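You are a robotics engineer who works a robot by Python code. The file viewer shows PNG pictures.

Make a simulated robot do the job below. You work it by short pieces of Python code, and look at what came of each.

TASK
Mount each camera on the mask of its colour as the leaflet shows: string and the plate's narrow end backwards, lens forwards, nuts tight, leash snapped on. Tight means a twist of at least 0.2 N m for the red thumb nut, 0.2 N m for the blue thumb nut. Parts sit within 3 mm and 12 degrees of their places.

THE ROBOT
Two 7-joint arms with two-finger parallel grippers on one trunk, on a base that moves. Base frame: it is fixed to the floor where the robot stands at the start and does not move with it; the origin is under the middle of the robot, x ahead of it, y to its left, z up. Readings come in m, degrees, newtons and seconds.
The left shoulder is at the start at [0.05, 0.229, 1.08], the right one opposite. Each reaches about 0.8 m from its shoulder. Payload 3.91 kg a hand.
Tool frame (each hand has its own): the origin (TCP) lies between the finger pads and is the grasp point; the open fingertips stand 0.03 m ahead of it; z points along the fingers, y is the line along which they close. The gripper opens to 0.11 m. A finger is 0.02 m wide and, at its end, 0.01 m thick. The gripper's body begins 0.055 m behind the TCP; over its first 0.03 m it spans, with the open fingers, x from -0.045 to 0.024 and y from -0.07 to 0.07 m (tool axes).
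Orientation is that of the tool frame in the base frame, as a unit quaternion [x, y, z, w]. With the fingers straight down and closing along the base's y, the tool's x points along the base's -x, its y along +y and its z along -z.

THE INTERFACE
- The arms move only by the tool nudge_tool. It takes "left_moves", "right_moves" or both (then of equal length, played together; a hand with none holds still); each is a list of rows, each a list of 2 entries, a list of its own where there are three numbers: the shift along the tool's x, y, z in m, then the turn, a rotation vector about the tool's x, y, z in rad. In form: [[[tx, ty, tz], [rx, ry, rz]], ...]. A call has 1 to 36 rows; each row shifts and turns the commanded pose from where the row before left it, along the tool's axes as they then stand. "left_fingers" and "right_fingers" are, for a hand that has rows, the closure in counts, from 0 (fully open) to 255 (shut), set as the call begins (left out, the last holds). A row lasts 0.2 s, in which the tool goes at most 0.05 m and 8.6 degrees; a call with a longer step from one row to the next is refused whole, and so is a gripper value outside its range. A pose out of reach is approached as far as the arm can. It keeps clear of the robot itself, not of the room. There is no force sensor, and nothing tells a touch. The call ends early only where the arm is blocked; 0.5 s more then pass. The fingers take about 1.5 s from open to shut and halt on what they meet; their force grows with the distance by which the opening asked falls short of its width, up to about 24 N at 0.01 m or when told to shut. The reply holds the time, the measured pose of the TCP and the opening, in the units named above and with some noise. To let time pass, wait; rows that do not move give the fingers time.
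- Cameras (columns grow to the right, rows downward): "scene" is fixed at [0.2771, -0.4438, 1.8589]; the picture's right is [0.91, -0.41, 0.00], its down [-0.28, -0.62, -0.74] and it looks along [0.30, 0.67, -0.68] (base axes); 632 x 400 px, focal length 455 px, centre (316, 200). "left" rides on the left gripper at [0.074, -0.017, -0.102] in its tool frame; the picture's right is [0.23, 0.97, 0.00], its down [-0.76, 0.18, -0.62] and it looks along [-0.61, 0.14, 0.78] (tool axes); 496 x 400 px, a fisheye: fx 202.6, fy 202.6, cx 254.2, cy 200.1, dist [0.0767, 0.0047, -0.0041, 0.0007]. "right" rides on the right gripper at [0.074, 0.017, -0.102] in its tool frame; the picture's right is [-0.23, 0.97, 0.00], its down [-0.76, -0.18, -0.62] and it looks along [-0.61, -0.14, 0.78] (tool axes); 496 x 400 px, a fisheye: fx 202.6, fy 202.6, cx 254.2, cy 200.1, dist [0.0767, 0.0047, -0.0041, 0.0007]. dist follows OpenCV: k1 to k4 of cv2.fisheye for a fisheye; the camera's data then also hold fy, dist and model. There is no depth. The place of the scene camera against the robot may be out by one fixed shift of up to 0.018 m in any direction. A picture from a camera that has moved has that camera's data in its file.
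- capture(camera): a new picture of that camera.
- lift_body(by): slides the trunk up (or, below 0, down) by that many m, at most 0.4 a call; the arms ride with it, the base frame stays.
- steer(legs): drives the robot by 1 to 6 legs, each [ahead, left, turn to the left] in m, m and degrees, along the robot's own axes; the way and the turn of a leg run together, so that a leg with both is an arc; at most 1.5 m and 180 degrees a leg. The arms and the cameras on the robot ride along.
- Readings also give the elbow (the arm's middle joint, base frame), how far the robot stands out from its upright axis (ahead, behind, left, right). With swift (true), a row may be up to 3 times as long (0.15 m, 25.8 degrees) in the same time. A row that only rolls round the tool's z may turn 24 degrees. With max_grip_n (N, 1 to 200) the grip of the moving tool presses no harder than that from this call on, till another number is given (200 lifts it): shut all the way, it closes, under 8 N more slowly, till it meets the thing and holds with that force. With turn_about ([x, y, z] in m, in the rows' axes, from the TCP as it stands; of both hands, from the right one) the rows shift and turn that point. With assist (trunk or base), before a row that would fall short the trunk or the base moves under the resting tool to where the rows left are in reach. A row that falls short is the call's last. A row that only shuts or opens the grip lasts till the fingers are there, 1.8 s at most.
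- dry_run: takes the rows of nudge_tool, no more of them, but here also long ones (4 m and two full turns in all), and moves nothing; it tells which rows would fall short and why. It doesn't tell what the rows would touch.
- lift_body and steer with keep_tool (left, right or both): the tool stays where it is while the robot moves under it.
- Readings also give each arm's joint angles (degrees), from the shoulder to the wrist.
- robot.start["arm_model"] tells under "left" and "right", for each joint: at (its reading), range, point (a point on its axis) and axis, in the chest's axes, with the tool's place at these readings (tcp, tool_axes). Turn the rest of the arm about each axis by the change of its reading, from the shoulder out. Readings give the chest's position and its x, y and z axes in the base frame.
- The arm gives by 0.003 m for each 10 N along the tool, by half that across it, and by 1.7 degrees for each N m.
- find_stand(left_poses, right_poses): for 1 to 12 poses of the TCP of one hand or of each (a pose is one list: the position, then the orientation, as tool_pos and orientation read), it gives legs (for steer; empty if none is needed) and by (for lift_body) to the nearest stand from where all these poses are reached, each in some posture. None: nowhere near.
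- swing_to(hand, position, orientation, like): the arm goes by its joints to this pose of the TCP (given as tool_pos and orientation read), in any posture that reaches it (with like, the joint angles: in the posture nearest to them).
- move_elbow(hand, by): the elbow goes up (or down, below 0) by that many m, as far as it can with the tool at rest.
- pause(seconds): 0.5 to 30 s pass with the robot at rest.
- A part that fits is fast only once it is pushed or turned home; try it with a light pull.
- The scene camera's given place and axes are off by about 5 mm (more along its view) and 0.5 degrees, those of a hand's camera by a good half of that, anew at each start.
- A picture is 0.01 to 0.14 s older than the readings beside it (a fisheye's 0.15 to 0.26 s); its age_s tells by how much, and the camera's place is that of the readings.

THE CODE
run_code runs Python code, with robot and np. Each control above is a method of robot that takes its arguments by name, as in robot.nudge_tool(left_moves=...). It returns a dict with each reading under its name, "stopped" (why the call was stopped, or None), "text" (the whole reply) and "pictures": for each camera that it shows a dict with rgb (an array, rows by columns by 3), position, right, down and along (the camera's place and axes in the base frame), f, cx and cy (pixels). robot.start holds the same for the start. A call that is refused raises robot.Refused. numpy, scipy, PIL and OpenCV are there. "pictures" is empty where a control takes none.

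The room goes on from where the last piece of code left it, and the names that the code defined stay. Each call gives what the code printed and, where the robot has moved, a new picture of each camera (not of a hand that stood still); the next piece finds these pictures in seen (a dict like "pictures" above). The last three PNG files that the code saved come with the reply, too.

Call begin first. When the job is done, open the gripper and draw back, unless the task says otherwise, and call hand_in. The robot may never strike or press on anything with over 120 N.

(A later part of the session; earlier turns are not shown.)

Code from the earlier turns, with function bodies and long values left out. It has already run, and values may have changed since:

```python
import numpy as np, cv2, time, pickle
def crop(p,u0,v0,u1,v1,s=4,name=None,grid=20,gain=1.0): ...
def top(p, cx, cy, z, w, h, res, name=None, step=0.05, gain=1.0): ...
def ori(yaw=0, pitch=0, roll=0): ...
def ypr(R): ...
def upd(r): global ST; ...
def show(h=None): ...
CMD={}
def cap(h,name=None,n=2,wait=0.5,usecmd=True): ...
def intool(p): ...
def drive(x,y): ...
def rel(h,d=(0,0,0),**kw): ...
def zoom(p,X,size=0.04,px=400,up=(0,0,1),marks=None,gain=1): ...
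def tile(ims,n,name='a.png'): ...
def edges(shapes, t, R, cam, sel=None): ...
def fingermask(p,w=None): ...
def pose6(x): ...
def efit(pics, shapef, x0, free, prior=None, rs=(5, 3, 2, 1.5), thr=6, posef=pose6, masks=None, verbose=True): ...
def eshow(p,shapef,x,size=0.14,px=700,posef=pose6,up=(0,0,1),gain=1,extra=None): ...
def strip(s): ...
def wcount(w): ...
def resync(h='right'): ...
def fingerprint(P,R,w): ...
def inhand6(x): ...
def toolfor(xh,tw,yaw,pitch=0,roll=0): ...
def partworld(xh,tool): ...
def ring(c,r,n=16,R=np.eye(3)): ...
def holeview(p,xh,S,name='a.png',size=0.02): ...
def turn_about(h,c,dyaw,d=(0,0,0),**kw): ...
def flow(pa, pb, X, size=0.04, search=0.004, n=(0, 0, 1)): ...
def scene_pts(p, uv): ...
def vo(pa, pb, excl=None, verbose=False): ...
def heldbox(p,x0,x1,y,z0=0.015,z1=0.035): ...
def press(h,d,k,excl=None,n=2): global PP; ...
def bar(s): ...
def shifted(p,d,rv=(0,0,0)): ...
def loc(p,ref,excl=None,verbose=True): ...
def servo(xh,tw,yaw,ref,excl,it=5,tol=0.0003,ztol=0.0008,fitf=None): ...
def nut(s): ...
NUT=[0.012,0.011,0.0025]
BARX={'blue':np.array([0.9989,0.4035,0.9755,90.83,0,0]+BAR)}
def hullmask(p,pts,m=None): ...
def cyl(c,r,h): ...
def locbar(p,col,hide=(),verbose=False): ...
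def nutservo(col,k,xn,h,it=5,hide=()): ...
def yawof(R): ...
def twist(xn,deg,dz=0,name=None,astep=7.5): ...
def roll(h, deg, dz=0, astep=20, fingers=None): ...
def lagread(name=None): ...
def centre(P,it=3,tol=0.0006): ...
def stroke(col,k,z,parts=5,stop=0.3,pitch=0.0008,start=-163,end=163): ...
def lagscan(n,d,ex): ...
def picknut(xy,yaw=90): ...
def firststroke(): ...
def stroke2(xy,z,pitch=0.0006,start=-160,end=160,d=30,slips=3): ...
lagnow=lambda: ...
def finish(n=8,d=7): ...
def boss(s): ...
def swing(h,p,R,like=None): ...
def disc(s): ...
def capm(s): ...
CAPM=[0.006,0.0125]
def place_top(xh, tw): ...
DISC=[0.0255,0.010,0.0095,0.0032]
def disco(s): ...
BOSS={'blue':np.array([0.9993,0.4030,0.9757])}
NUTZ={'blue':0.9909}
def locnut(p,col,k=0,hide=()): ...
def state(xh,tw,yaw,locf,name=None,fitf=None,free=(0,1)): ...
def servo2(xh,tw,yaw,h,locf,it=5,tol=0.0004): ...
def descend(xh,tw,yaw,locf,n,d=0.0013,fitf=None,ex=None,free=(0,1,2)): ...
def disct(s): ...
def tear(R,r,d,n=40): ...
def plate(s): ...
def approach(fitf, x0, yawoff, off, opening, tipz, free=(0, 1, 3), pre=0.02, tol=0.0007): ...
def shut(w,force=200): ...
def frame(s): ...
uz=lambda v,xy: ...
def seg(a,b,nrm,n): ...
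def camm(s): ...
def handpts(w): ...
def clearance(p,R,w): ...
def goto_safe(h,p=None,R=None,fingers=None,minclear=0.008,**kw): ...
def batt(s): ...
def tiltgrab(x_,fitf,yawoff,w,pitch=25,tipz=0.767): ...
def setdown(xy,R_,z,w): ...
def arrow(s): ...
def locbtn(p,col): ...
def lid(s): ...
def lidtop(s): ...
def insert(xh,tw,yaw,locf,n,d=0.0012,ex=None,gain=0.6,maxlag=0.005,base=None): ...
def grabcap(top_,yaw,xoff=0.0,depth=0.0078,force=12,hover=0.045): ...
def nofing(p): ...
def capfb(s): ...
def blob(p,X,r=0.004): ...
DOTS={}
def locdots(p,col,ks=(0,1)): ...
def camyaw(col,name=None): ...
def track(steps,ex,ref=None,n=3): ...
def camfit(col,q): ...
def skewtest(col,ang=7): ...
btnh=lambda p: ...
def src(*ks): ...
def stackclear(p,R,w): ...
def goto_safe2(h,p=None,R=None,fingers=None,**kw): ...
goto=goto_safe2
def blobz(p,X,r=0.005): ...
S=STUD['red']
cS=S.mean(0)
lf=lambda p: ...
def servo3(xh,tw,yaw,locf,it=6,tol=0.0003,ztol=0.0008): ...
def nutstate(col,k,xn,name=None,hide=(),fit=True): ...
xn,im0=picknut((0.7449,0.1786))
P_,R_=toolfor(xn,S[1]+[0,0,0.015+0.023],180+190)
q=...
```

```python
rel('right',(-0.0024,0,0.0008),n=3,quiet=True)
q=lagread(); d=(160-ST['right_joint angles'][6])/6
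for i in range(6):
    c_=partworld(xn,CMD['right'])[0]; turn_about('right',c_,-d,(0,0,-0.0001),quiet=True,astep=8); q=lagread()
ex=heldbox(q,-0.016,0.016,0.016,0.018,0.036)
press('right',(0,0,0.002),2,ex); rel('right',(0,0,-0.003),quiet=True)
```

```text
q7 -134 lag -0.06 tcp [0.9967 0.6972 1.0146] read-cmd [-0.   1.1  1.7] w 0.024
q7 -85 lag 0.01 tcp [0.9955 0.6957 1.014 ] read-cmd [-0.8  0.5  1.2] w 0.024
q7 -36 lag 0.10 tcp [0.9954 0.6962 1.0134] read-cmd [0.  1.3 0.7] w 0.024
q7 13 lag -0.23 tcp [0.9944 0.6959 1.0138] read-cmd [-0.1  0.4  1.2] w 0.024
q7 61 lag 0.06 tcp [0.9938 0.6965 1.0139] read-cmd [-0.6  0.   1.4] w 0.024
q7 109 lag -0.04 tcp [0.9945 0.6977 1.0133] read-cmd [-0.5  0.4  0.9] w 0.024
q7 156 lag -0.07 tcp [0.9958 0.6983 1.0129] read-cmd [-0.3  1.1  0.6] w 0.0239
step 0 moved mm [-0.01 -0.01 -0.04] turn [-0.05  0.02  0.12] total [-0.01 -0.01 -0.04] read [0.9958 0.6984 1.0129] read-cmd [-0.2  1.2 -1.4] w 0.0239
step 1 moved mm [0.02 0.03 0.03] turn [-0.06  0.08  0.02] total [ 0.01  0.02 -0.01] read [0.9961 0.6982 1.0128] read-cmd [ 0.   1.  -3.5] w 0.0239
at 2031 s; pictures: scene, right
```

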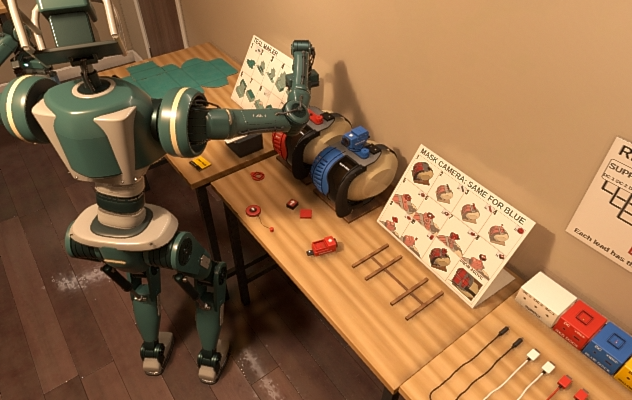

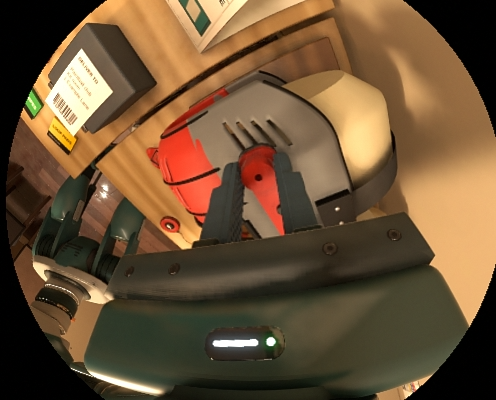

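```python
for j in range(8):
    ns=stroke2((0.9954,0.6967),1.0125)
    if ns>=3: print('slips'); break
```

```text
nut top z 0.9944 w [23.7, 23.7, 23.7, 23.7, 23.6, 23.6, 23.6, 23.9, 23.9, 23.9] lag [-0.1  0.2 -0.1 -0.1  0.2  0.3  0.3  0.  -0.1  0.2] tcp [0.9952 0.6976 1.0123]
nut top z 0.9930 w [22.4, 22.4, 22.4, 22.4, 22.4, 22.4, 22.4, 22.4, 22.4, 22.4] lag [-0.1 -0.1  0.  -0.  -0.1  0.1  0.1  0.1 -0.1 -0. ] tcp [0.9971 0.6965 1.0115]
nut top z 0.9922 w [23.8, 23.8, 23.8, 23.7, 23.7, 23.7, 23.7, 23.7, 23.7, 23.7] lag [ 0.4  0.5  0.4 -0.   0.1  0.4  0.2  0.5  0.1 -0. ] tcp [0.9962 0.696  1.0112]
nut top z 0.9914 w [23.9, 23.9, 23.9, 23.9, 23.9, 23.9, 22.4, 22.4, 22.4, 22.4] lag [-0.   0.3  0.   0.2  0.1  0.3  0.2  0.2  0.2  0.6] tcp [0.9958 0.6968 1.0103]
nut top z 0.9912 w [24.2, 22.3, 22.3, 22.3, 22.4, 24.3, 22.7] lag [0.2 0.7 0.7 1.  0.4 0.4 0.8] tcp [0.995  0.6962 1.0112]
slips
at 2134 s; pictures: scene, right
```

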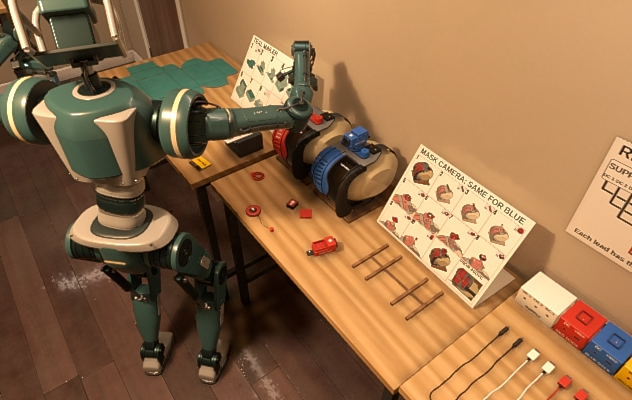

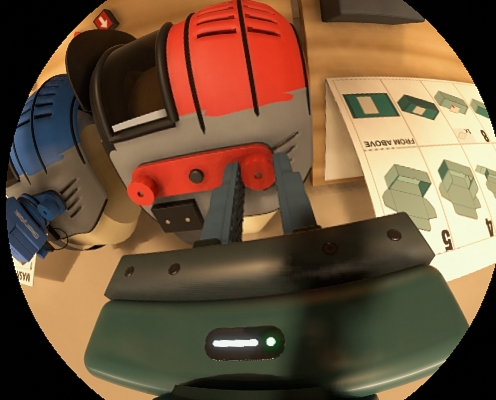

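```python
finish(13,6)
rel('right',(0,0,0.03),step=0.01,quiet=True); goto('right',[*S[0][:2],1.042],ori(90,0),quiet=True); resync(); goto('right',[*S[0][:2],1.012],ori(90,0),step=0.008,quiet=True); centre([*S[0][:2],1.012])
goto('right',fingers=wcount(0.027),hold=2,quiet=True); goto('right',fingers=255,hold=4,quiet=True)
finish(16,6)
rel('right',(0,0,0.035),step=0.01)
```

```text
gripping (opening, lag) [(23.5, 0.68), (23.8, 0.83), (24.0, 0.3), (23.6, 0.1), (23.1, 0.12), (22.5, 0.09), (22.5, 0.83), (23.3, 0.8), (23.5, 0.6), (23.8, 0.36), (23.8, 0.36), (23.8, -0.05), (22.9, 0.05)] free lag [-0.0, 0.04, -0.19, 0.09]
gripping (opening, lag) [(22.8, 0.02), (22.2, 0.75), (22.5, 1.08), (23.2, 0.42), (23.7, 0.61), (24.0, 0.35), (24.0, 0.37), (23.6, 0.21), (23.0, 0.47), (22.6, 0.26), (22.7, 0.79), (23.5, 0.55), (23.7, 0.3), (23.8, 0.46), (23.9, 0.33), (23.5, 0.24)] free lag [0.08, -0.08, 0.1, 0.03]
right at [0.9981 0.6005 1.0474] ypr [-26.    0.   -0.3] err [ 1.4 -0.2 -0.5] [-0.3  0.1  0. ] w 0.0377
at 2173 s; pictures: scene, right
```

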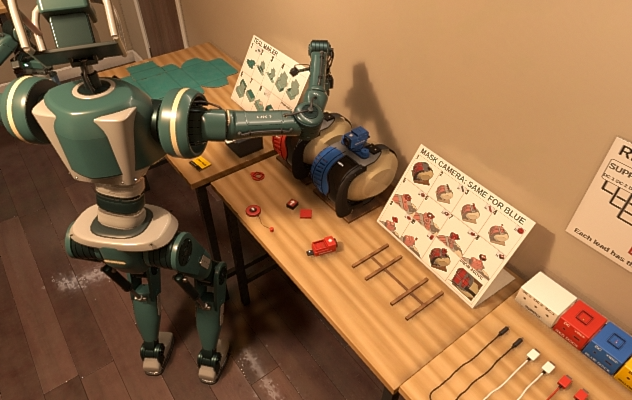

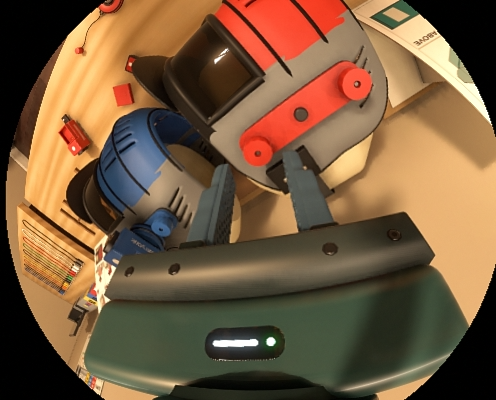

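```python
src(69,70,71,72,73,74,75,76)
vs=[]
for t_,R_ in (([0.992,0.635,1.04],ori(-30,0)),([0.996,0.645,1.04],ori(45,0)),([0.997,0.655,1.04],ori(135,0))):
    goto('right',t_,R_,fingers=0,quiet=True); vs.append(lf(cap('right','rboss%d'%len(vs),3)))
xbo=efit(vs,boss,[*cS[:2],0.979,0,0,0,0.0057,0.0033],[0,1,2,6],rs=(3,2,1.5))
XN=[efit(vs,nut,[*S[k][:2],0.9905,0,0,0]+NUT,[0,1,2],rs=(3,2,1.5)) for k in (0,1)]
print(NUTZ)
tile([eshow(q,boss,xbo,0.03,300) for q in vs],3)
```

```text
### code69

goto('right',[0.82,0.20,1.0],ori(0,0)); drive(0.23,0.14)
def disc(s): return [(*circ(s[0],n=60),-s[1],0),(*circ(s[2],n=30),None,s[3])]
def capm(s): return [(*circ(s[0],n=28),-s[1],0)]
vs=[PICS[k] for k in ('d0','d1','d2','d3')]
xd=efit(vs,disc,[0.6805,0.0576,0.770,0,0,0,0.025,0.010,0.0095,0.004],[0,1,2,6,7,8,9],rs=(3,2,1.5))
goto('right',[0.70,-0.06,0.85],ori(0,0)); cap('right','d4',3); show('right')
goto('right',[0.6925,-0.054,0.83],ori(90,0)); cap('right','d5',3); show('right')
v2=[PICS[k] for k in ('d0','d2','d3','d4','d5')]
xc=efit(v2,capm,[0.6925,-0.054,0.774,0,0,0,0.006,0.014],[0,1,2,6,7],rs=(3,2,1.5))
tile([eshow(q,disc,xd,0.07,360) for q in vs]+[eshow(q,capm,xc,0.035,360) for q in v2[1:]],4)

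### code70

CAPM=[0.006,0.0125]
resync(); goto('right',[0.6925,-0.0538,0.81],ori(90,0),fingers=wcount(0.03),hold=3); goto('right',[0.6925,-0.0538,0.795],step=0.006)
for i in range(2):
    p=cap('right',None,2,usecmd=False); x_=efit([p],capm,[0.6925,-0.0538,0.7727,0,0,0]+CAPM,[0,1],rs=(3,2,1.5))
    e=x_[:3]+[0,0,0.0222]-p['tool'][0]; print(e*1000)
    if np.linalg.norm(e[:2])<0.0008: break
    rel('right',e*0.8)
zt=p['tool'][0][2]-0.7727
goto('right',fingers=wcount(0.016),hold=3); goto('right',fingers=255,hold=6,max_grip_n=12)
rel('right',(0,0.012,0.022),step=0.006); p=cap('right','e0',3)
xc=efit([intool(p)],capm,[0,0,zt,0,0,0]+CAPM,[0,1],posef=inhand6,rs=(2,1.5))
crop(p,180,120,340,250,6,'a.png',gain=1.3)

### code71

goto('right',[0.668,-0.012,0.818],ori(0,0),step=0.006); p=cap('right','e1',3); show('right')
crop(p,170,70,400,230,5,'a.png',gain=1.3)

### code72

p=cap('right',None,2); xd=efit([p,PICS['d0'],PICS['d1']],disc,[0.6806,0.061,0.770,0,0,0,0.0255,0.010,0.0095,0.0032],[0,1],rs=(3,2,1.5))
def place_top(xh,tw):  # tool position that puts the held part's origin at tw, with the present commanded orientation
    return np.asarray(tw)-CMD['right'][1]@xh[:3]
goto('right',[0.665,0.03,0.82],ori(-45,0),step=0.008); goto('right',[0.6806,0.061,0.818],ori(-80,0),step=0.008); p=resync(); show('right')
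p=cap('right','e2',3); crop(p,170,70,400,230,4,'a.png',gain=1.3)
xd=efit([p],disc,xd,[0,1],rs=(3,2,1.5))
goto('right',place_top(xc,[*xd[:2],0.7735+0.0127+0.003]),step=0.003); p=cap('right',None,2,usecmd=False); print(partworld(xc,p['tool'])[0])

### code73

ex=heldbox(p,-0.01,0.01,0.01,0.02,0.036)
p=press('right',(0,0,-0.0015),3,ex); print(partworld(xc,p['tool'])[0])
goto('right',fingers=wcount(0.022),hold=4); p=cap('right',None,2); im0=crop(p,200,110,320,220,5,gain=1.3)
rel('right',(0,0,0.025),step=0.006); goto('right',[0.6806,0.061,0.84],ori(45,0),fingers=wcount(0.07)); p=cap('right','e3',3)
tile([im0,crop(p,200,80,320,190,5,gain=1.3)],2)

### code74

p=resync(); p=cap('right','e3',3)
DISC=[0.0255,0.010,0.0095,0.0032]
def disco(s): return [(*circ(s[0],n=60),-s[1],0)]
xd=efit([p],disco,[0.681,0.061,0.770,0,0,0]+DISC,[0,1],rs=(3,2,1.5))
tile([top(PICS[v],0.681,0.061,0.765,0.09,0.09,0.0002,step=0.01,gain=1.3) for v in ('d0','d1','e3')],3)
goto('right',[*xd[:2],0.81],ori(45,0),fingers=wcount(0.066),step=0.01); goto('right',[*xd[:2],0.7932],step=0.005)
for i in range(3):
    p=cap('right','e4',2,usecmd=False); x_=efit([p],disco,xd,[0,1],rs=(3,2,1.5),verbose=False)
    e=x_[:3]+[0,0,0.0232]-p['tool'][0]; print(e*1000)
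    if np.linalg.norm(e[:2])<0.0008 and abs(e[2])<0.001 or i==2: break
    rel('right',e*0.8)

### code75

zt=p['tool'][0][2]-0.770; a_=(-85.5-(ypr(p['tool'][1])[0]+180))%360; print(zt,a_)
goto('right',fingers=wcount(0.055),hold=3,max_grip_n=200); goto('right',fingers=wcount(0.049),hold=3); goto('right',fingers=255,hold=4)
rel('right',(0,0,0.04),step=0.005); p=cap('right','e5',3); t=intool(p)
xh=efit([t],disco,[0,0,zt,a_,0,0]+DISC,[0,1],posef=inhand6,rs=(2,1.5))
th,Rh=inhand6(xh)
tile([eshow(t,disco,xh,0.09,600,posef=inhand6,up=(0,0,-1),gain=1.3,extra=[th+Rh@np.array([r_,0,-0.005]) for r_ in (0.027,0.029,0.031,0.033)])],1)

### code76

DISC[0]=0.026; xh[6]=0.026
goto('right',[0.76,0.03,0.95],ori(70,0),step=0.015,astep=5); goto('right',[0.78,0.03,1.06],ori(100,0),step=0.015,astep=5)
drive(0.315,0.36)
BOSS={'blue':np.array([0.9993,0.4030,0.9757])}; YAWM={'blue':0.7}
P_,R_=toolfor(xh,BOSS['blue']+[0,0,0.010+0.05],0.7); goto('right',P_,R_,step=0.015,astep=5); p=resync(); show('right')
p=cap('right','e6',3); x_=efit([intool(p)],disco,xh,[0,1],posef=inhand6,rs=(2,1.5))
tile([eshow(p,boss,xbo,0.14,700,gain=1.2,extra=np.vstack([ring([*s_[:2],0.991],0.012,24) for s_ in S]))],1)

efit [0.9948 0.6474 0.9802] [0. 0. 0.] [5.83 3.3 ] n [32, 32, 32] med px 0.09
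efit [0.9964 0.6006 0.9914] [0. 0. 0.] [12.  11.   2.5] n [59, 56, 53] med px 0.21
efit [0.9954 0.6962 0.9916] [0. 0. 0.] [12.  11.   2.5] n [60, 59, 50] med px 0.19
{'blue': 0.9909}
at 2181 s; pictures: scene, right, a.png
```

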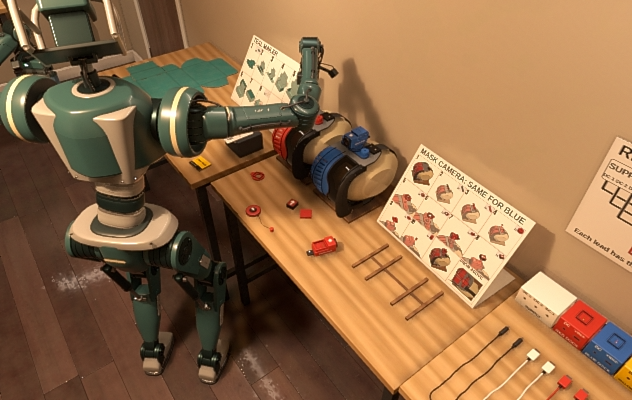

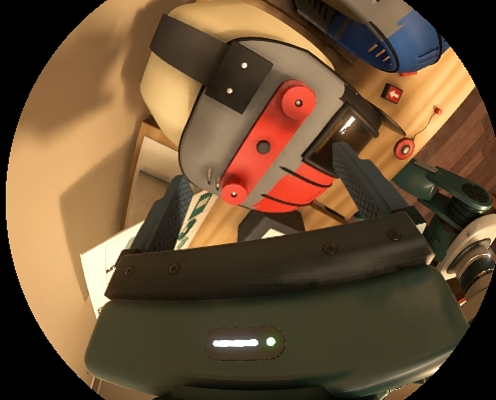

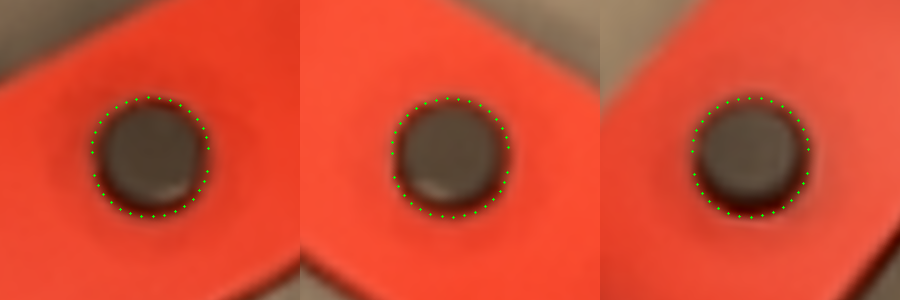

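```python
BOSS['red']=np.array([0.9950,0.6475,0.9757]); NUTZ['red']=0.991
goto('right',[0.98,0.65,1.07],ori(100,0),quiet=True); goto('right',[0.80,0.60,1.06],ori(90,0),quiet=True)
drive(0.23,0.61)
goto('right',[0.69,0.56,0.90],ori(90,0),fingers=wcount(0.07)); resync()
goto('right',[0.685,0.56,0.84],ori(90,0),quiet=True); pa=cap('right','rd0',3)
goto('right',[0.69,0.48,0.84],ori(10,0),quiet=True); pb=cap('right','rd1',3)
goto('right',[0.675,0.43,0.84],ori(90,0),quiet=True); pc=cap('right','rd2',3); show('right')
xd=efit([pa,pb],disco,[0.671,0.537,0.770,0,0,0]+DISC,[0,1],rs=(6,4,3,2,1.5))
xcp=efit([pb,pc],capm,[0.675,0.425,0.7727,0,0,0]+CAPM,[0,1,2],rs=(6,4,3,2,1.5))
tile([eshow(pa,disco,xd,0.08,450),eshow(pb,capm,xcp,0.04,450),eshow(pc,capm,xcp,0.04,450),top(pa,*xd[:2],0.765,0.09,0.09,0.0002,step=0.01,gain=1.2)],4)
```

```text
left p [0.1653 1.1852 1.0869] ypr [45.4 -0.   0. ] w 0.1098 q [31.5, 77.5, -9.4, 108.6, 86.6, -114.7, 22.3] elb [-0.076  1.057  1.155]
right p [0.7156 0.5902 1.0586] ypr [90.  -0.2 -0.1] w 0.1098 q [62.0, 86.4, -51.5, 126.5, 94.8, -99.7, -4.7] elb [0.671 0.294 1.197]
base [0.2287 0.611  0.    ] 57.7 chest [0.2278 0.6126 1.2011] t 2186.1
right at [0.6903 0.5598 0.8988] ypr [90.  -0.2 -0.1] err [ 0.3 -0.2 -1.2] [-0.2 -0.1  0. ] w 0.0692
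right p [0.6767 0.4301 0.8408] ypr [90.   0.2 -0. ] w 0.0692 q [24.4, 107.1, -78.9, 126.9, 66.4, -38.6, -11.4] elb [0.626 0.258 1.27 ]
efit [0.671  0.5387 0.77  ] [0. 0. 0.] [26.  10.   9.5  3.2] n [60, 40] med px 0.34
efit [0.6737 0.4224 0.7721] [0. 0. 0.] [ 6.  12.5] n [28, 28] med px 0.27
at 2196 s; pictures: scene, right, left, a.png
```

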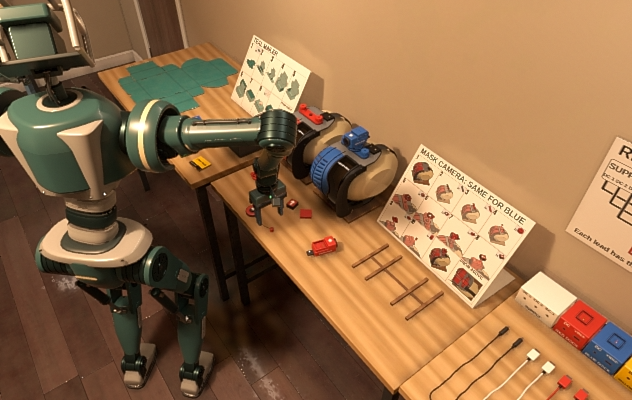

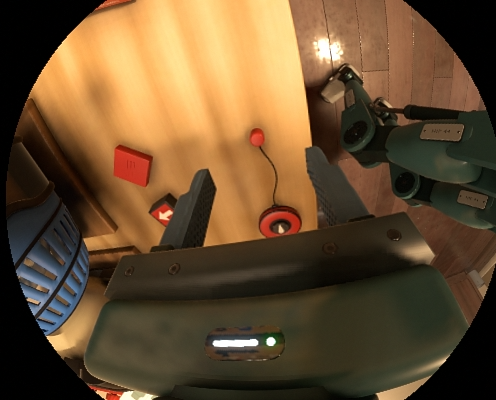

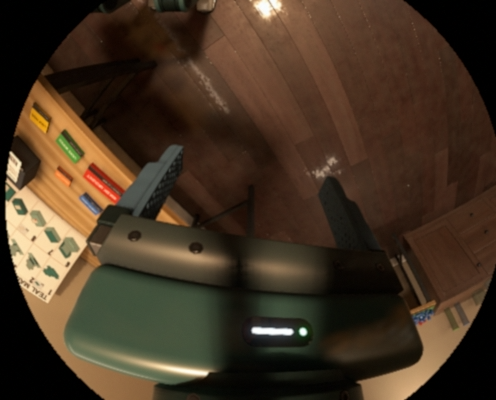

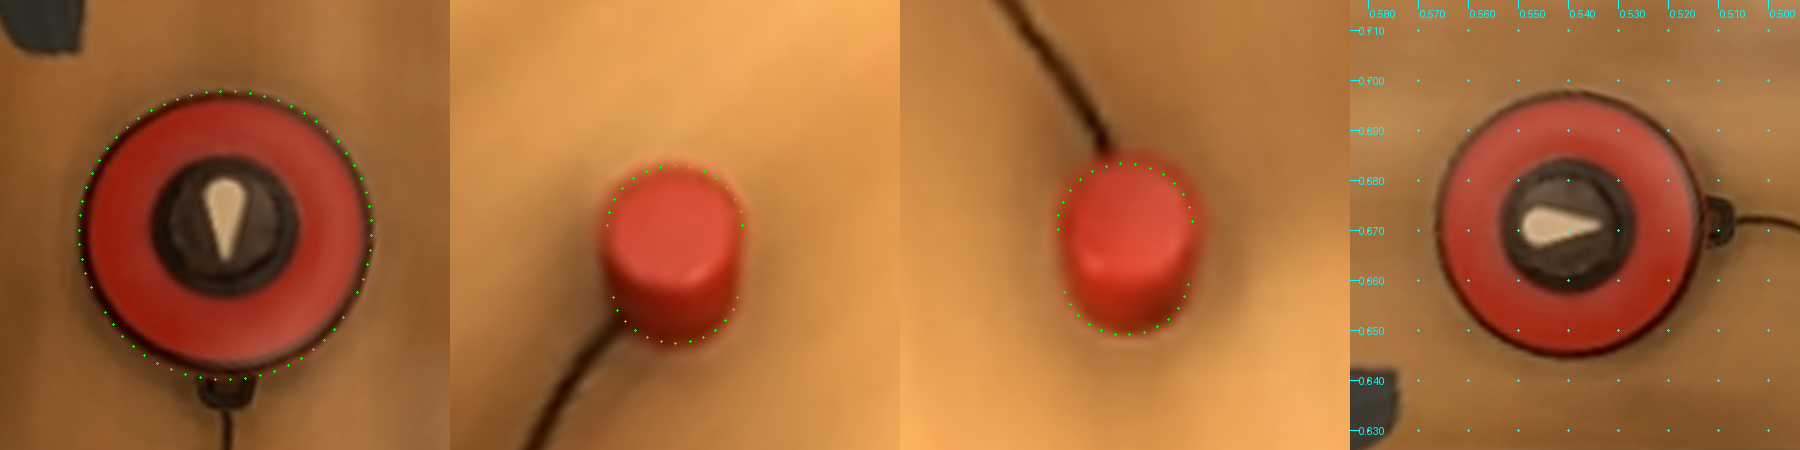

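```python
xc,p=grabcap([0.6737,0.4224,0.7727],90)
rel('right',(0,0.012,0.012),step=0.006,quiet=True)
goto('right',[0.652,0.465,0.818],ori(0,0),step=0.006,quiet=True); show('right')
goto('right',[0.655,0.505,0.82],ori(-45,0),step=0.008,quiet=True); goto('right',[*xd[:2],0.818],ori(-80,0),step=0.008); p=resync(); show('right')
p=cap('right','e2',3); crop(p,170,70,400,230,4,'a.png',gain=1.3)
xd=efit([p],disco,xd,[0,1],rs=(3,2,1.5))
goto('right',place_top(xc,[*xd[:2],0.7735+0.0127+0.003]),step=0.003); p=cap('right',None,2,usecmd=False); print(partworld(xc,p['tool'])[0])
```

```text
right at [0.6744 0.4231 0.8193] ypr [89.9  0.1 -0.1] err [0.7 0.7 1.6] [ 0.1 -0.1 -0.1] w 0.0276
cap - tcp [0.14 0.48 2.86]
cap - tcp [0.07 0.55 0.92]
right at [0.6731 0.4223 0.8044] ypr [89.9  0.1 -0.1] err [-0.7 -0.5 -2.8] [ 0. -0. -0.] w 0.0125
efit [-0.0004 -0.0002  0.0213] [0. 0. 0.] [ 6.  12.5] n [10] med px 0.14
x before grip -0.000514794174459743
right p [0.6529 0.4657 0.8148] ypr [-0.1 -0.1  0.2] w 0.0121 q [29.3, 98.7, -83.7, 128.6, 55.9, -44.6, 90.3] elb [0.642 0.264 1.226]
right at [0.6709 0.538  0.8156] ypr [-80.1  -0.4  -0.3] err [-0.1 -0.7 -2.4] [ 0.3  0.3 -0.1] w 0.0121
right p [0.6707 0.5379 0.8155] ypr [-79.9  -0.4  -0.3] w 0.0121 q [34.3, 86.8, -77.3, 124.8, 60.1, -57.5, 171.7] elb [0.662 0.289 1.174]
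efit [0.6701 0.5396 0.77  ] [0. 0. 0.] [26.  10.   9.5  3.2] n [34] med px 0.18
right at [0.671  0.5402 0.8108] ypr [-79.9  -0.4  -0.3] err [0.7 0.3 0.3] [-0.  0.  0.] w 0.0121
[0.6703 0.5393 0.7891]
at 2215 s; pictures: scene, right, a.png
```

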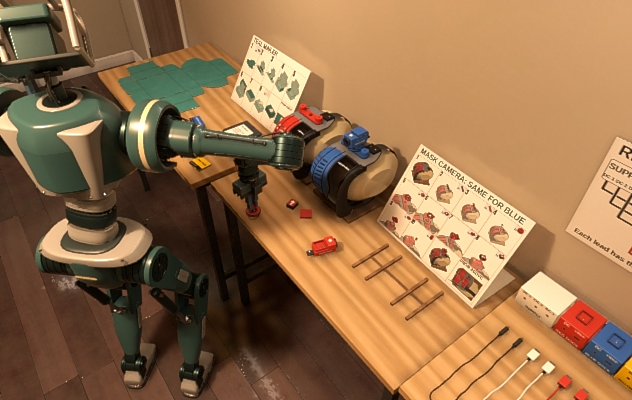

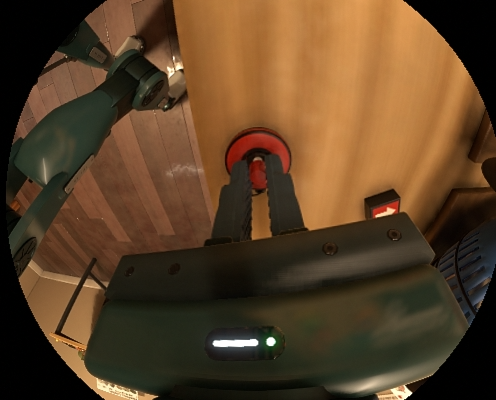

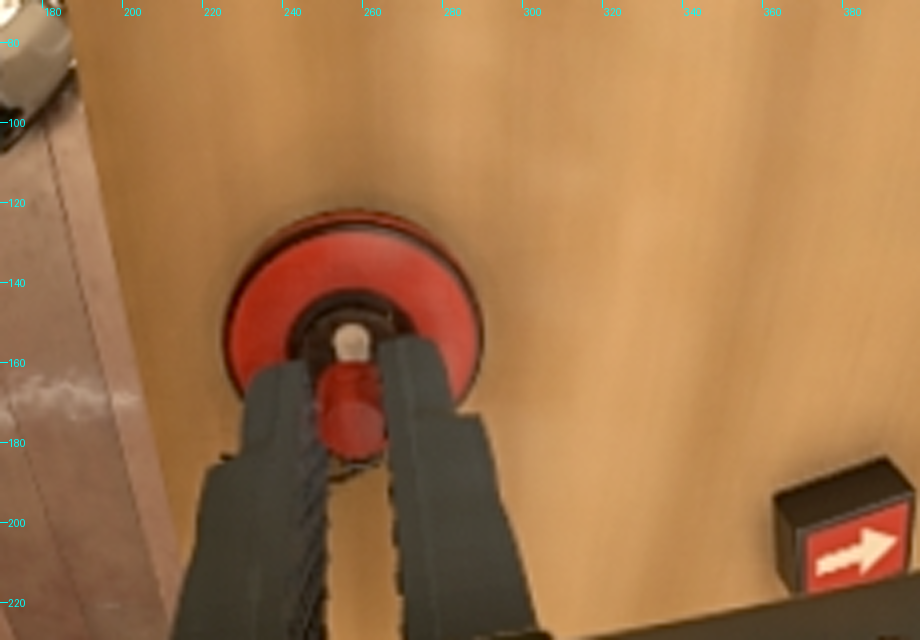

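```python
ex=heldbox(p,-0.01,0.01,0.01,0.02,0.036)
p=press('right',(0,0,-0.0015),3,ex); print(partworld(xc,p['tool'])[0])
goto('right',fingers=wcount(0.022),hold=4,quiet=True); p=cap('right',None,2); im0=crop(p,200,110,320,220,5,gain=1.3)
rel('right',(0,0,0.025),step=0.006,quiet=True); goto('right',[*xd[:2],0.84],ori(42,0),fingers=wcount(0.07)); p=resync(); p=cap('right','e3',3)
xd=efit([p],disco,xd,[0,1],rs=(3,2,1.5))
tile([im0,crop(p,200,80,320,190,5,gain=1.3),top(p,*xd[:2],0.765,0.11,0.11,0.0002,step=0.01,gain=1.3)],3)
```

```text
step 0 moved mm [ 0.38  0.15 -0.55] turn [-0.05  0.36  0.02] total [ 0.38  0.15 -0.55] read [0.6698 0.5401 0.8091] read-cmd [-0.5  0.2  0.1] w 0.0121
step 1 moved mm [ 0.54  0.12 -0.5 ] turn [-0.05  0.51  0.02] total [ 0.92  0.27 -1.05] read [0.6717 0.54   0.8083] read-cmd [1.4 0.1 0.8] w 0.0121
step 2 moved mm [ 0.12  0.03 -0.18] turn [-0.02 -0.04  0.03] total [ 1.04  0.3  -1.23] read [0.6718 0.5401 0.8081] read-cmd [1.5 0.3 2.1] w 0.0121
[0.6716 0.5398 0.7868]
right at [0.6722 0.5406 0.8419] ypr [42.1 -0.3 -0.3] err [2.1 1.1 1.9] [-0.4  0.   0.1] w 0.0704
efit [0.6712 0.5383 0.77  ] [0. 0. 0.] [26.  10.   9.5  3.2] n [55] med px 0.19
at 2226 s; pictures: scene, right, a.png
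```

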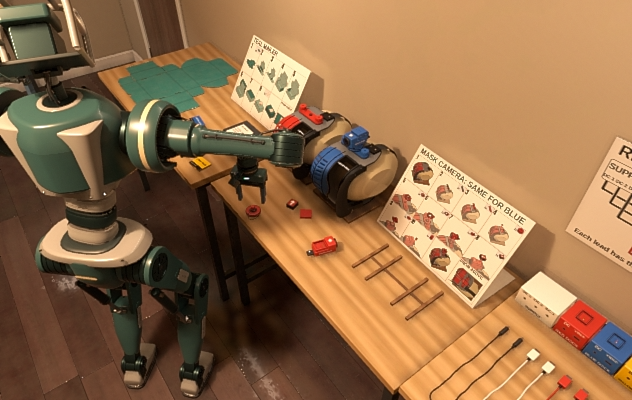

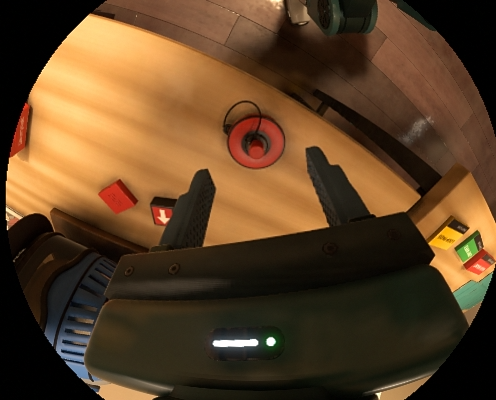

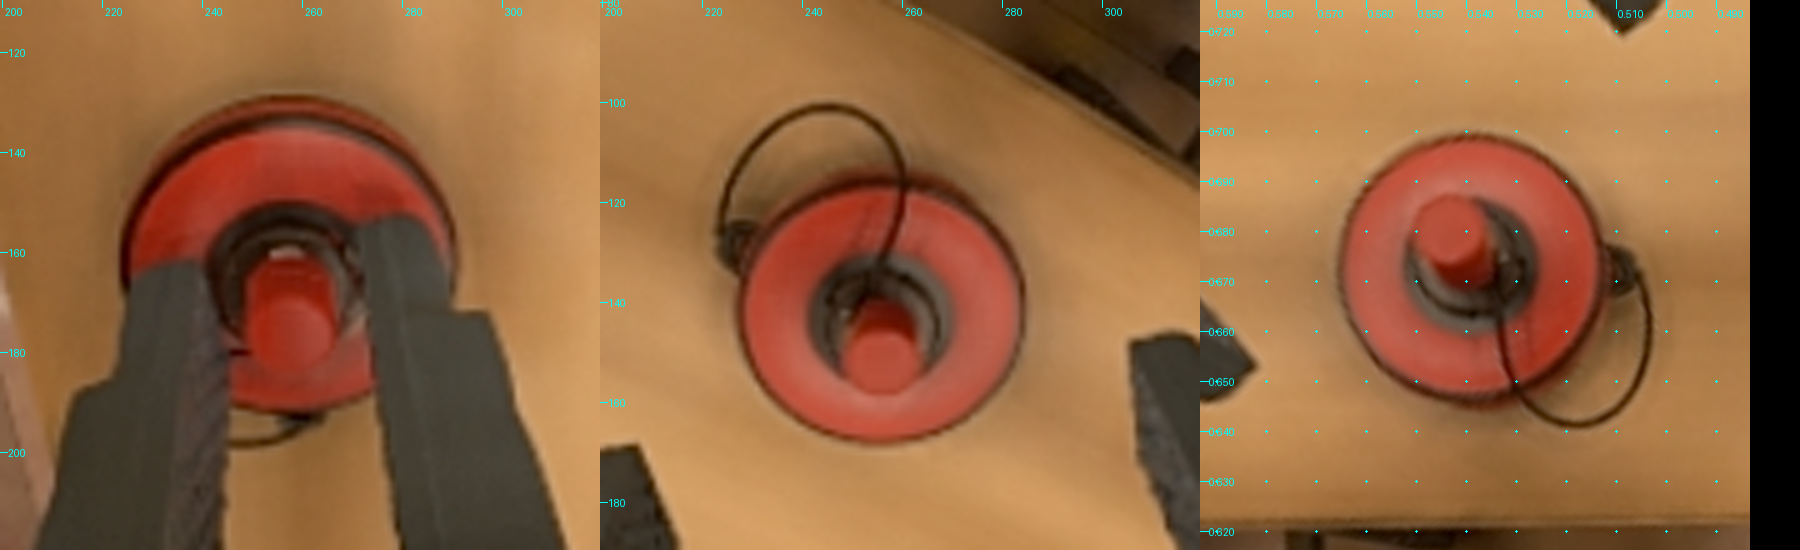

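```python
goto('right',[*xd[:2],0.81],ori(42.6,0),fingers=wcount(0.066),step=0.01,quiet=True); goto('right',[*xd[:2],0.7945],step=0.005,quiet=True)
for i in range(4):
    p=cap('right','e4',2,usecmd=False); x_=efit([p],disco,xd,[0,1],rs=(3,2,1.5),verbose=False)
    e=x_[:3]+[0,0,0.0232]-p['tool'][0]; print(e*1000)
    if np.linalg.norm(e[:2])<0.0008 and abs(e[2])<0.001 or i==3: break
    rel('right',e*0.8,quiet=True)
zt=p['tool'][0][2]-0.770; a_=(-88.2-(ypr(p['tool'][1])[0]+180))%360; print(zt,a_)
goto('right',fingers=wcount(0.055),hold=3,max_grip_n=200,quiet=True); goto('right',fingers=wcount(0.049),hold=3,quiet=True); goto('right',fingers=255,hold=4)
rel('right',(0,0,0.04),step=0.005); p=cap('right','e5',4); t=intool(p)
xh=efit([t],disco,[0,0,zt,a_,0,0]+DISC,[0,1],posef=inhand6,rs=(2,1.5))
th,Rh=inhand6(xh)
tile([eshow(t,disco,xh,0.09,600,posef=inhand6,up=(0,0,-1),gain=1.3,extra=[th+Rh@np.array([r_,0,-0.005]) for r_ in (0.027,0.029,0.031,0.033)])],1)
```

```text
[-1.311  -0.8768  0.8859]
[-0.4196  0.3009 -0.7135]
0.02391354728181294 49.275774309302506
right at [0.6707 0.5381 0.794 ] ypr [42.6  0.2 -0.2] err [ 0.5  0.5 -1.2] [-0.1 -0.3 -0. ] w 0.0519
right at [0.67   0.5379 0.8334] ypr [42.6  0.2 -0.2] err [-0.2  0.3 -1.8] [-0.1 -0.3 -0. ] w 0.0519
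efit [ 0.0001 -0.0001  0.0239] [49.28  0.    0.  ] [26.  10.   9.5  3.2] n [40] med px 0.40
at 2237 s; pictures: scene, right, a.png
```

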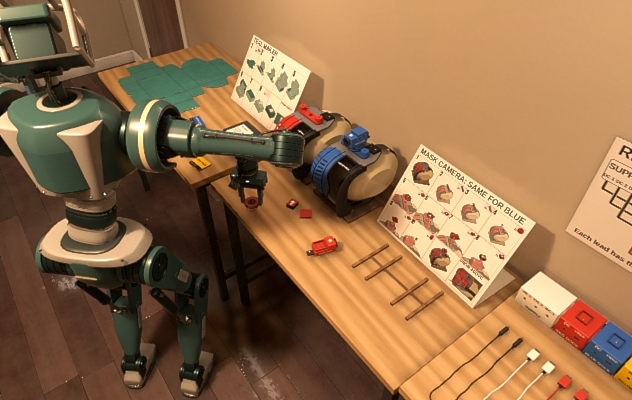

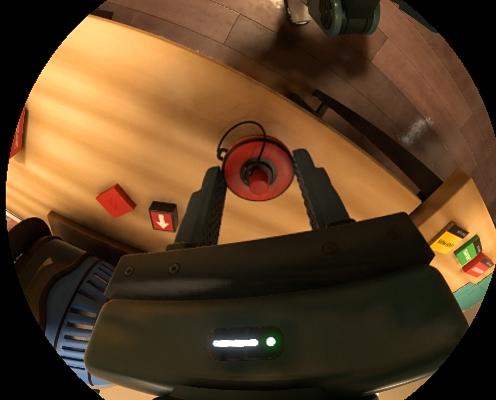

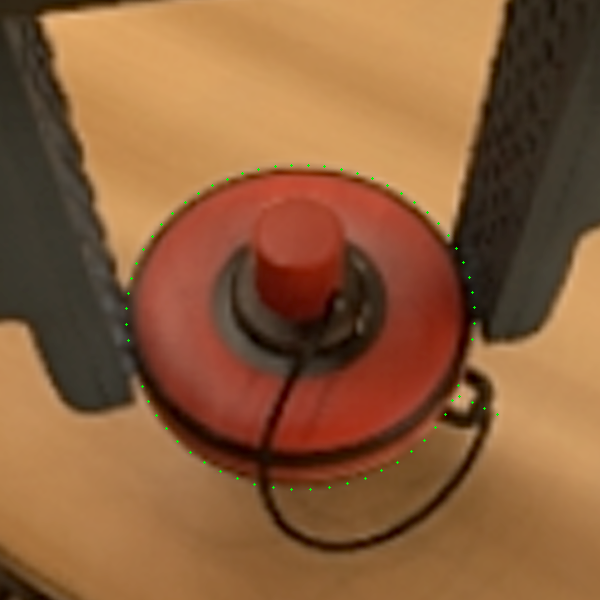

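```python
goto('right',[0.73,0.57,0.95],ori(70,0),step=0.015,astep=5,quiet=True); goto('right',[0.76,0.62,1.06],ori(100,0),step=0.015,astep=5,quiet=True)
drive(0.315,0.615)
seat=BOSS['red']+[0,0,0.010]; lf=lambda p:locdots(p,'red')
P_,R_=toolfor(xh,seat+[0,0,0.05],0.7); goto('right',P_,R_,step=0.015,astep=5); p=resync(); show('right')
p=cap('right','e6',3); x_=efit([intool(p)],disco,xh,[0,1],posef=inhand6,rs=(2,1.5)); q=lf(p); print(q['tool'][0]-p['tool'][0])
tile([eshow(q,boss,xbo,0.14,700,gain=1.2,extra=np.vstack([ring([*s_[:2],0.991],0.012,24) for s_ in S]+[DOTS['red']]))],1)
```

```text
left p [0.2536 1.1901 1.0875] ypr [45.4 -0.   0. ] w 0.1098 q [31.9, 77.4, -9.5, 108.5, 86.6, -115.1, 22.3] elb [0.01  1.064 1.152]
right p [0.8465 0.6238 1.0585] ypr [99.9  0.1 -0.2] w 0.0519 q [64.8, 77.7, -52.7, 115.2, 90.7, -103.5, -18.6] elb [0.782 0.339 1.175]
base [0.317  0.6161 0.    ] 57.7 chest [0.3158 0.618  1.2019] t 2243.7
right at [0.9939 0.6475 1.0602] ypr [131.4   0.2   0.2] err [-1.   0.   0.6] [0.  0.3 0. ] w 0.0519
right p [0.9939 0.6476 1.0602] ypr [131.4   0.2   0.2] w 0.0519 q [73.4, 60.9, -54.9, 75.1, 76.7, -107.6, -76.3] elb [0.816 0.422 1.164]
efit [-0.0001 -0.      0.0239] [49.28  0.    0.  ] [26.  10.   9.5  3.2] n [43] med px 0.20
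[-0.0001 -0.0006  0.    ]
at 2248 s; pictures: scene, right, left, a.png
```

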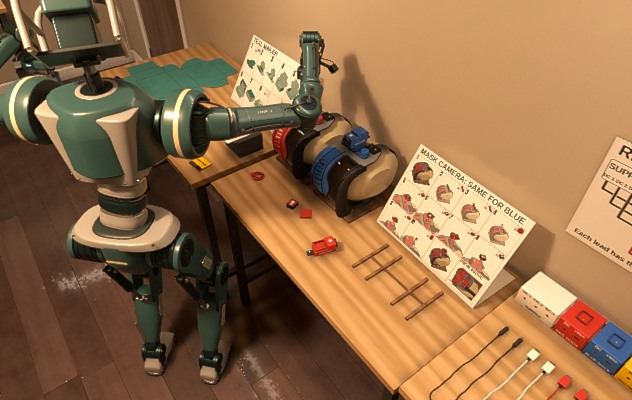

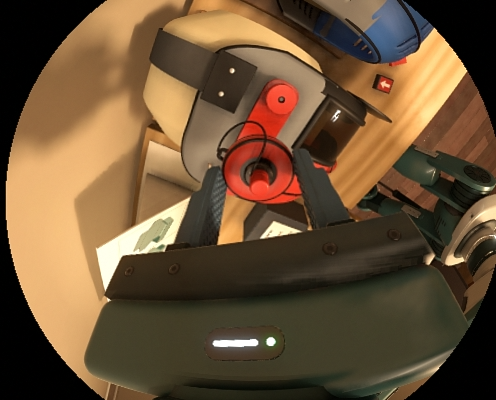

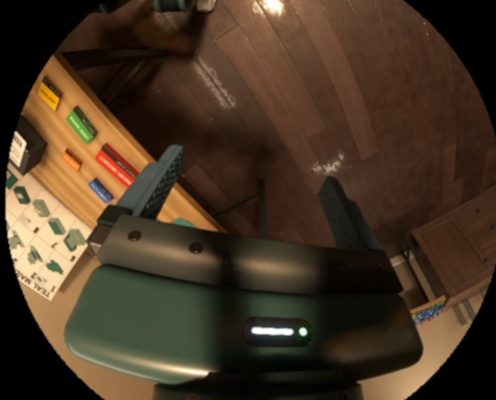

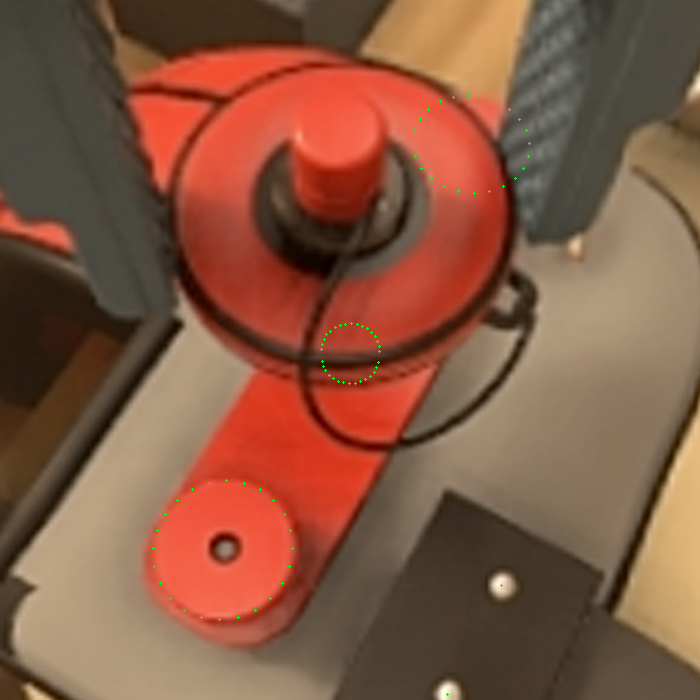

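```python
xh[:2]=[0.0001,0.0]
P_,R_=toolfor(xh,seat+[0,0,0.012],0.7); goto('right',P_,R_,step=0.008,quiet=True)
q=servo2(xh,seat,0.7,0.0055,lf,6)
ex=heldbox(q,-0.028,0.05,0.036,0.005,0.036)
q=insert(xh,seat,0.7,lf,6,d=0.0012,ex=ex,maxlag=0.0018)
tile([zoom(q,seat,0.14,700,gain=1.2,marks=np.vstack([ring([*s_[:2],0.991],0.012,24) for s_ in S]+[DOTS['red']]))],1)
```

```text
part - seat mm [ 0.43 -0.35 11.98] yaw 0.0 loc-cmd [ 0.4 -0.4 -0. ] w 0.0519 
part - seat mm [ 0.27 -0.28  5.94] yaw 0.1 loc-cmd [ 0.6 -0.6  0.4] w 0.0519 
part - seat mm [ 0.35 -0.33  6.09] yaw 0.1 loc-cmd [ 0.7 -0.7  0.6] w 0.0519 
part - seat mm [ 0.38 -0.17  4.5 ] yaw 0.0 loc-cmd [ 0.9 -0.7  0.2] w 0.0519 
      moved [-0.03 -0.08 -1.08] [0.07 0.03 0.03]
part - seat mm [-0.04 -0.18  3.61] yaw 0.0 loc-cmd [ 0.8 -0.8  0.5] w 0.0519 
      moved [-0.25  0.01 -1.3 ] [0.1  0.03 0.05]
part - seat mm [ 0.04 -0.1   1.71] yaw 0.1 loc-cmd [ 0.8 -0.8 -0.2] w 0.0519 
      moved [ 0.08 -0.03 -1.06] [0.05 0.08 0.03]
part - seat mm [ 0.15 -0.02  0.19] yaw 0.0 loc-cmd [ 0.9 -0.7 -0.5] w 0.0519 
      moved [ 0.03 -0.15 -0.9 ] [0.14 0.06 0.03]
part - seat mm [ 0.15 -0.01 -0.06] yaw 0.0 loc-cmd [ 0.9 -0.7  0.4] w 0.0519 
      moved [ 0.   -0.12 -0.14] [0.22 0.02 0.02]
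part - seat mm [ 0.45 -0.71  0.65] yaw -0.0 loc-cmd [ 1.2 -1.3  2.3] w 0.0519 
      moved [ 0.34 -0.48  0.08] [-0.19 -0.1  -0.04]
at 2259 s; pictures: scene, right, a.png
```

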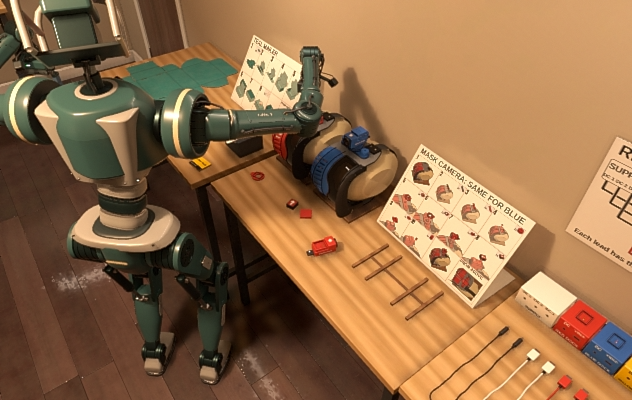

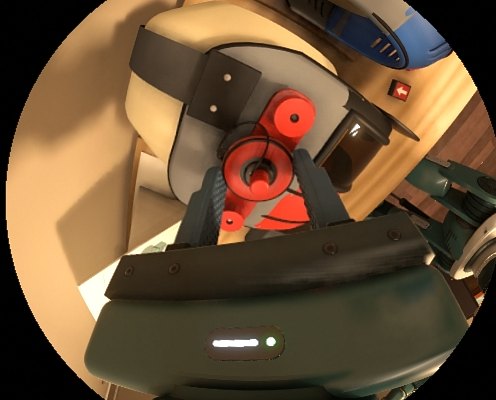

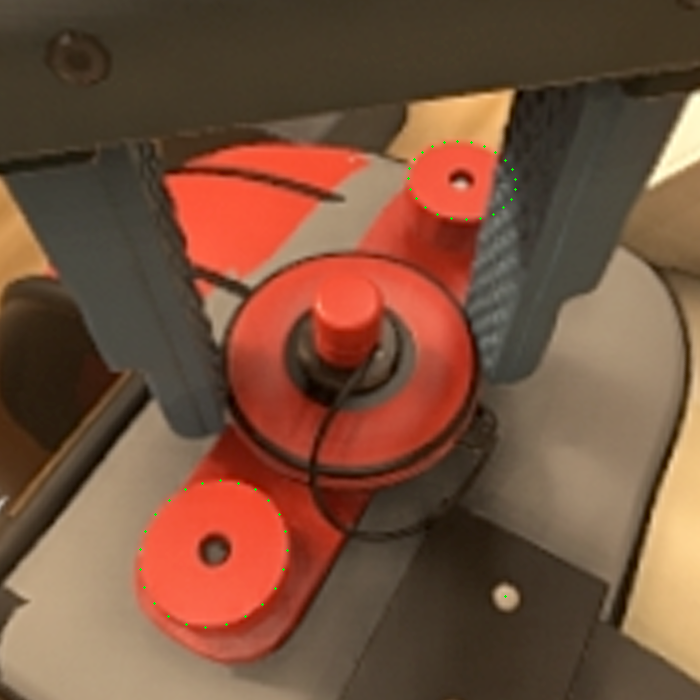

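```python
ref,p=track([-0.002,-0.002,0.003,0.003,0.0012,0.0012,0.0008],ex)
x_=efit([intool(p)],disco,xh,[0,1],posef=inhand6,rs=(2,1.5))
```

```text
cmd [ 0.  0. -2.] moved [ 0.03 -0.   -0.15] turn [ 0.1   0.03 -0.05] read-cmd [ 1.6 -0.9  4. ] w 0.0519
cmd [ 0.  0. -4.] moved [-0.16 -0.08 -0.48] turn [ 0.29 -0.17 -0.17] read-cmd [ 1.4 -0.9  4.9] w 0.0519
cmd [ 0.  0. -1.] moved [ 0.12 -0.1  -0.57] turn [ 0.38  0.36 -0.12] read-cmd [ 1.5 -1.5  3.1] w 0.0519
cmd [0. 0. 2.] moved [-0.05  0.1  -0.86] turn [ 0.08  0.22 -0.11] read-cmd [ 0.9 -2.   0.6] w 0.0519
cmd [0.  0.  3.2] moved [-0.09  0.16 -0.93] turn [ 0.01  0.16 -0.11] read-cmd [ 1.6 -1.7 -1.3] w 0.0519
cmd [0.  0.  4.4] moved [ 0.1   0.13 -0.84] turn [ 0.06  0.35 -0.1 ] read-cmd [ 1.7 -1.7 -2.5] w 0.0519
cmd [0.  0.  5.2] moved [ 0.05  0.31 -1.02] turn [-0.19  0.34 -0.09] read-cmd [ 0.8 -1.8 -3.3] w 0.0519
efit [-0.0007 -0.0005  0.0239] [49.28  0.    0.  ] [26.  10.   9.5  3.2] n [34] med px 0.40
at 2267 s; pictures: scene
```

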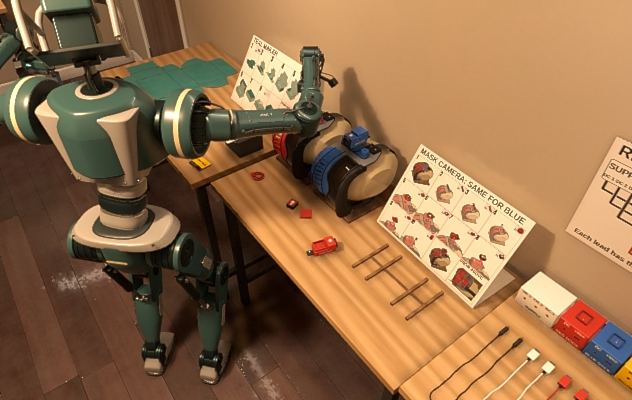

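```python
rel('right',(0.0006,-0.0008,-0.0028),quiet=True); goto('right',fingers=wcount(0.062),hold=4,quiet=True)
rel('right',(0,0,0.04),step=0.008,quiet=True); resync()
vs=[]
for t_,R_ in (([0.996,0.645,1.05],ori(135,0)),([0.995,0.645,1.05],ori(45,0)),([0.992,0.635,1.05],ori(-40,0))):
    goto('right',t_,R_,fingers=0,quiet=True); vs.append(lf(cap('right','rdd%d'%len(vs),3)))
x_=efit(vs,disco,[*seat,0,0,0]+DISC,[0,1,2],rs=(3,2,1.5))
xring=efit(vs,disct,[*seat,0,0,0],[0,1,2],rs=(2,1.5))
xcap=efit(vs,capm,[*seat[:2],seat[2]+0.0165,0,0,0]+CAPM,[0,1,2],rs=(4,3,2,1.5))
tile([eshow(q,disco,x_,0.09,450,gain=1.2,extra=ring(xcap[:3],0.006)) for q in vs]+[top(vs[0],*seat[:2],0.98,0.09,0.09,0.0002,step=0.01,gain=1.3)],4)
```

```text
efit [0.9953 0.6475 0.9822] [0. 0. 0.] [26.  10.   9.5  3.2] n [48, 55, 54] med px 0.32
efit [0.9947 0.6474 0.9856] [0. 0. 0.] [] n [38, 40, 39] med px 0.37
efit [0.994  0.6472 1.002 ] [0. 0. 0.] [ 6.  12.5] n [27, 28, 28] med px 0.27
at 2279 s; pictures: scene, right, a.png
```

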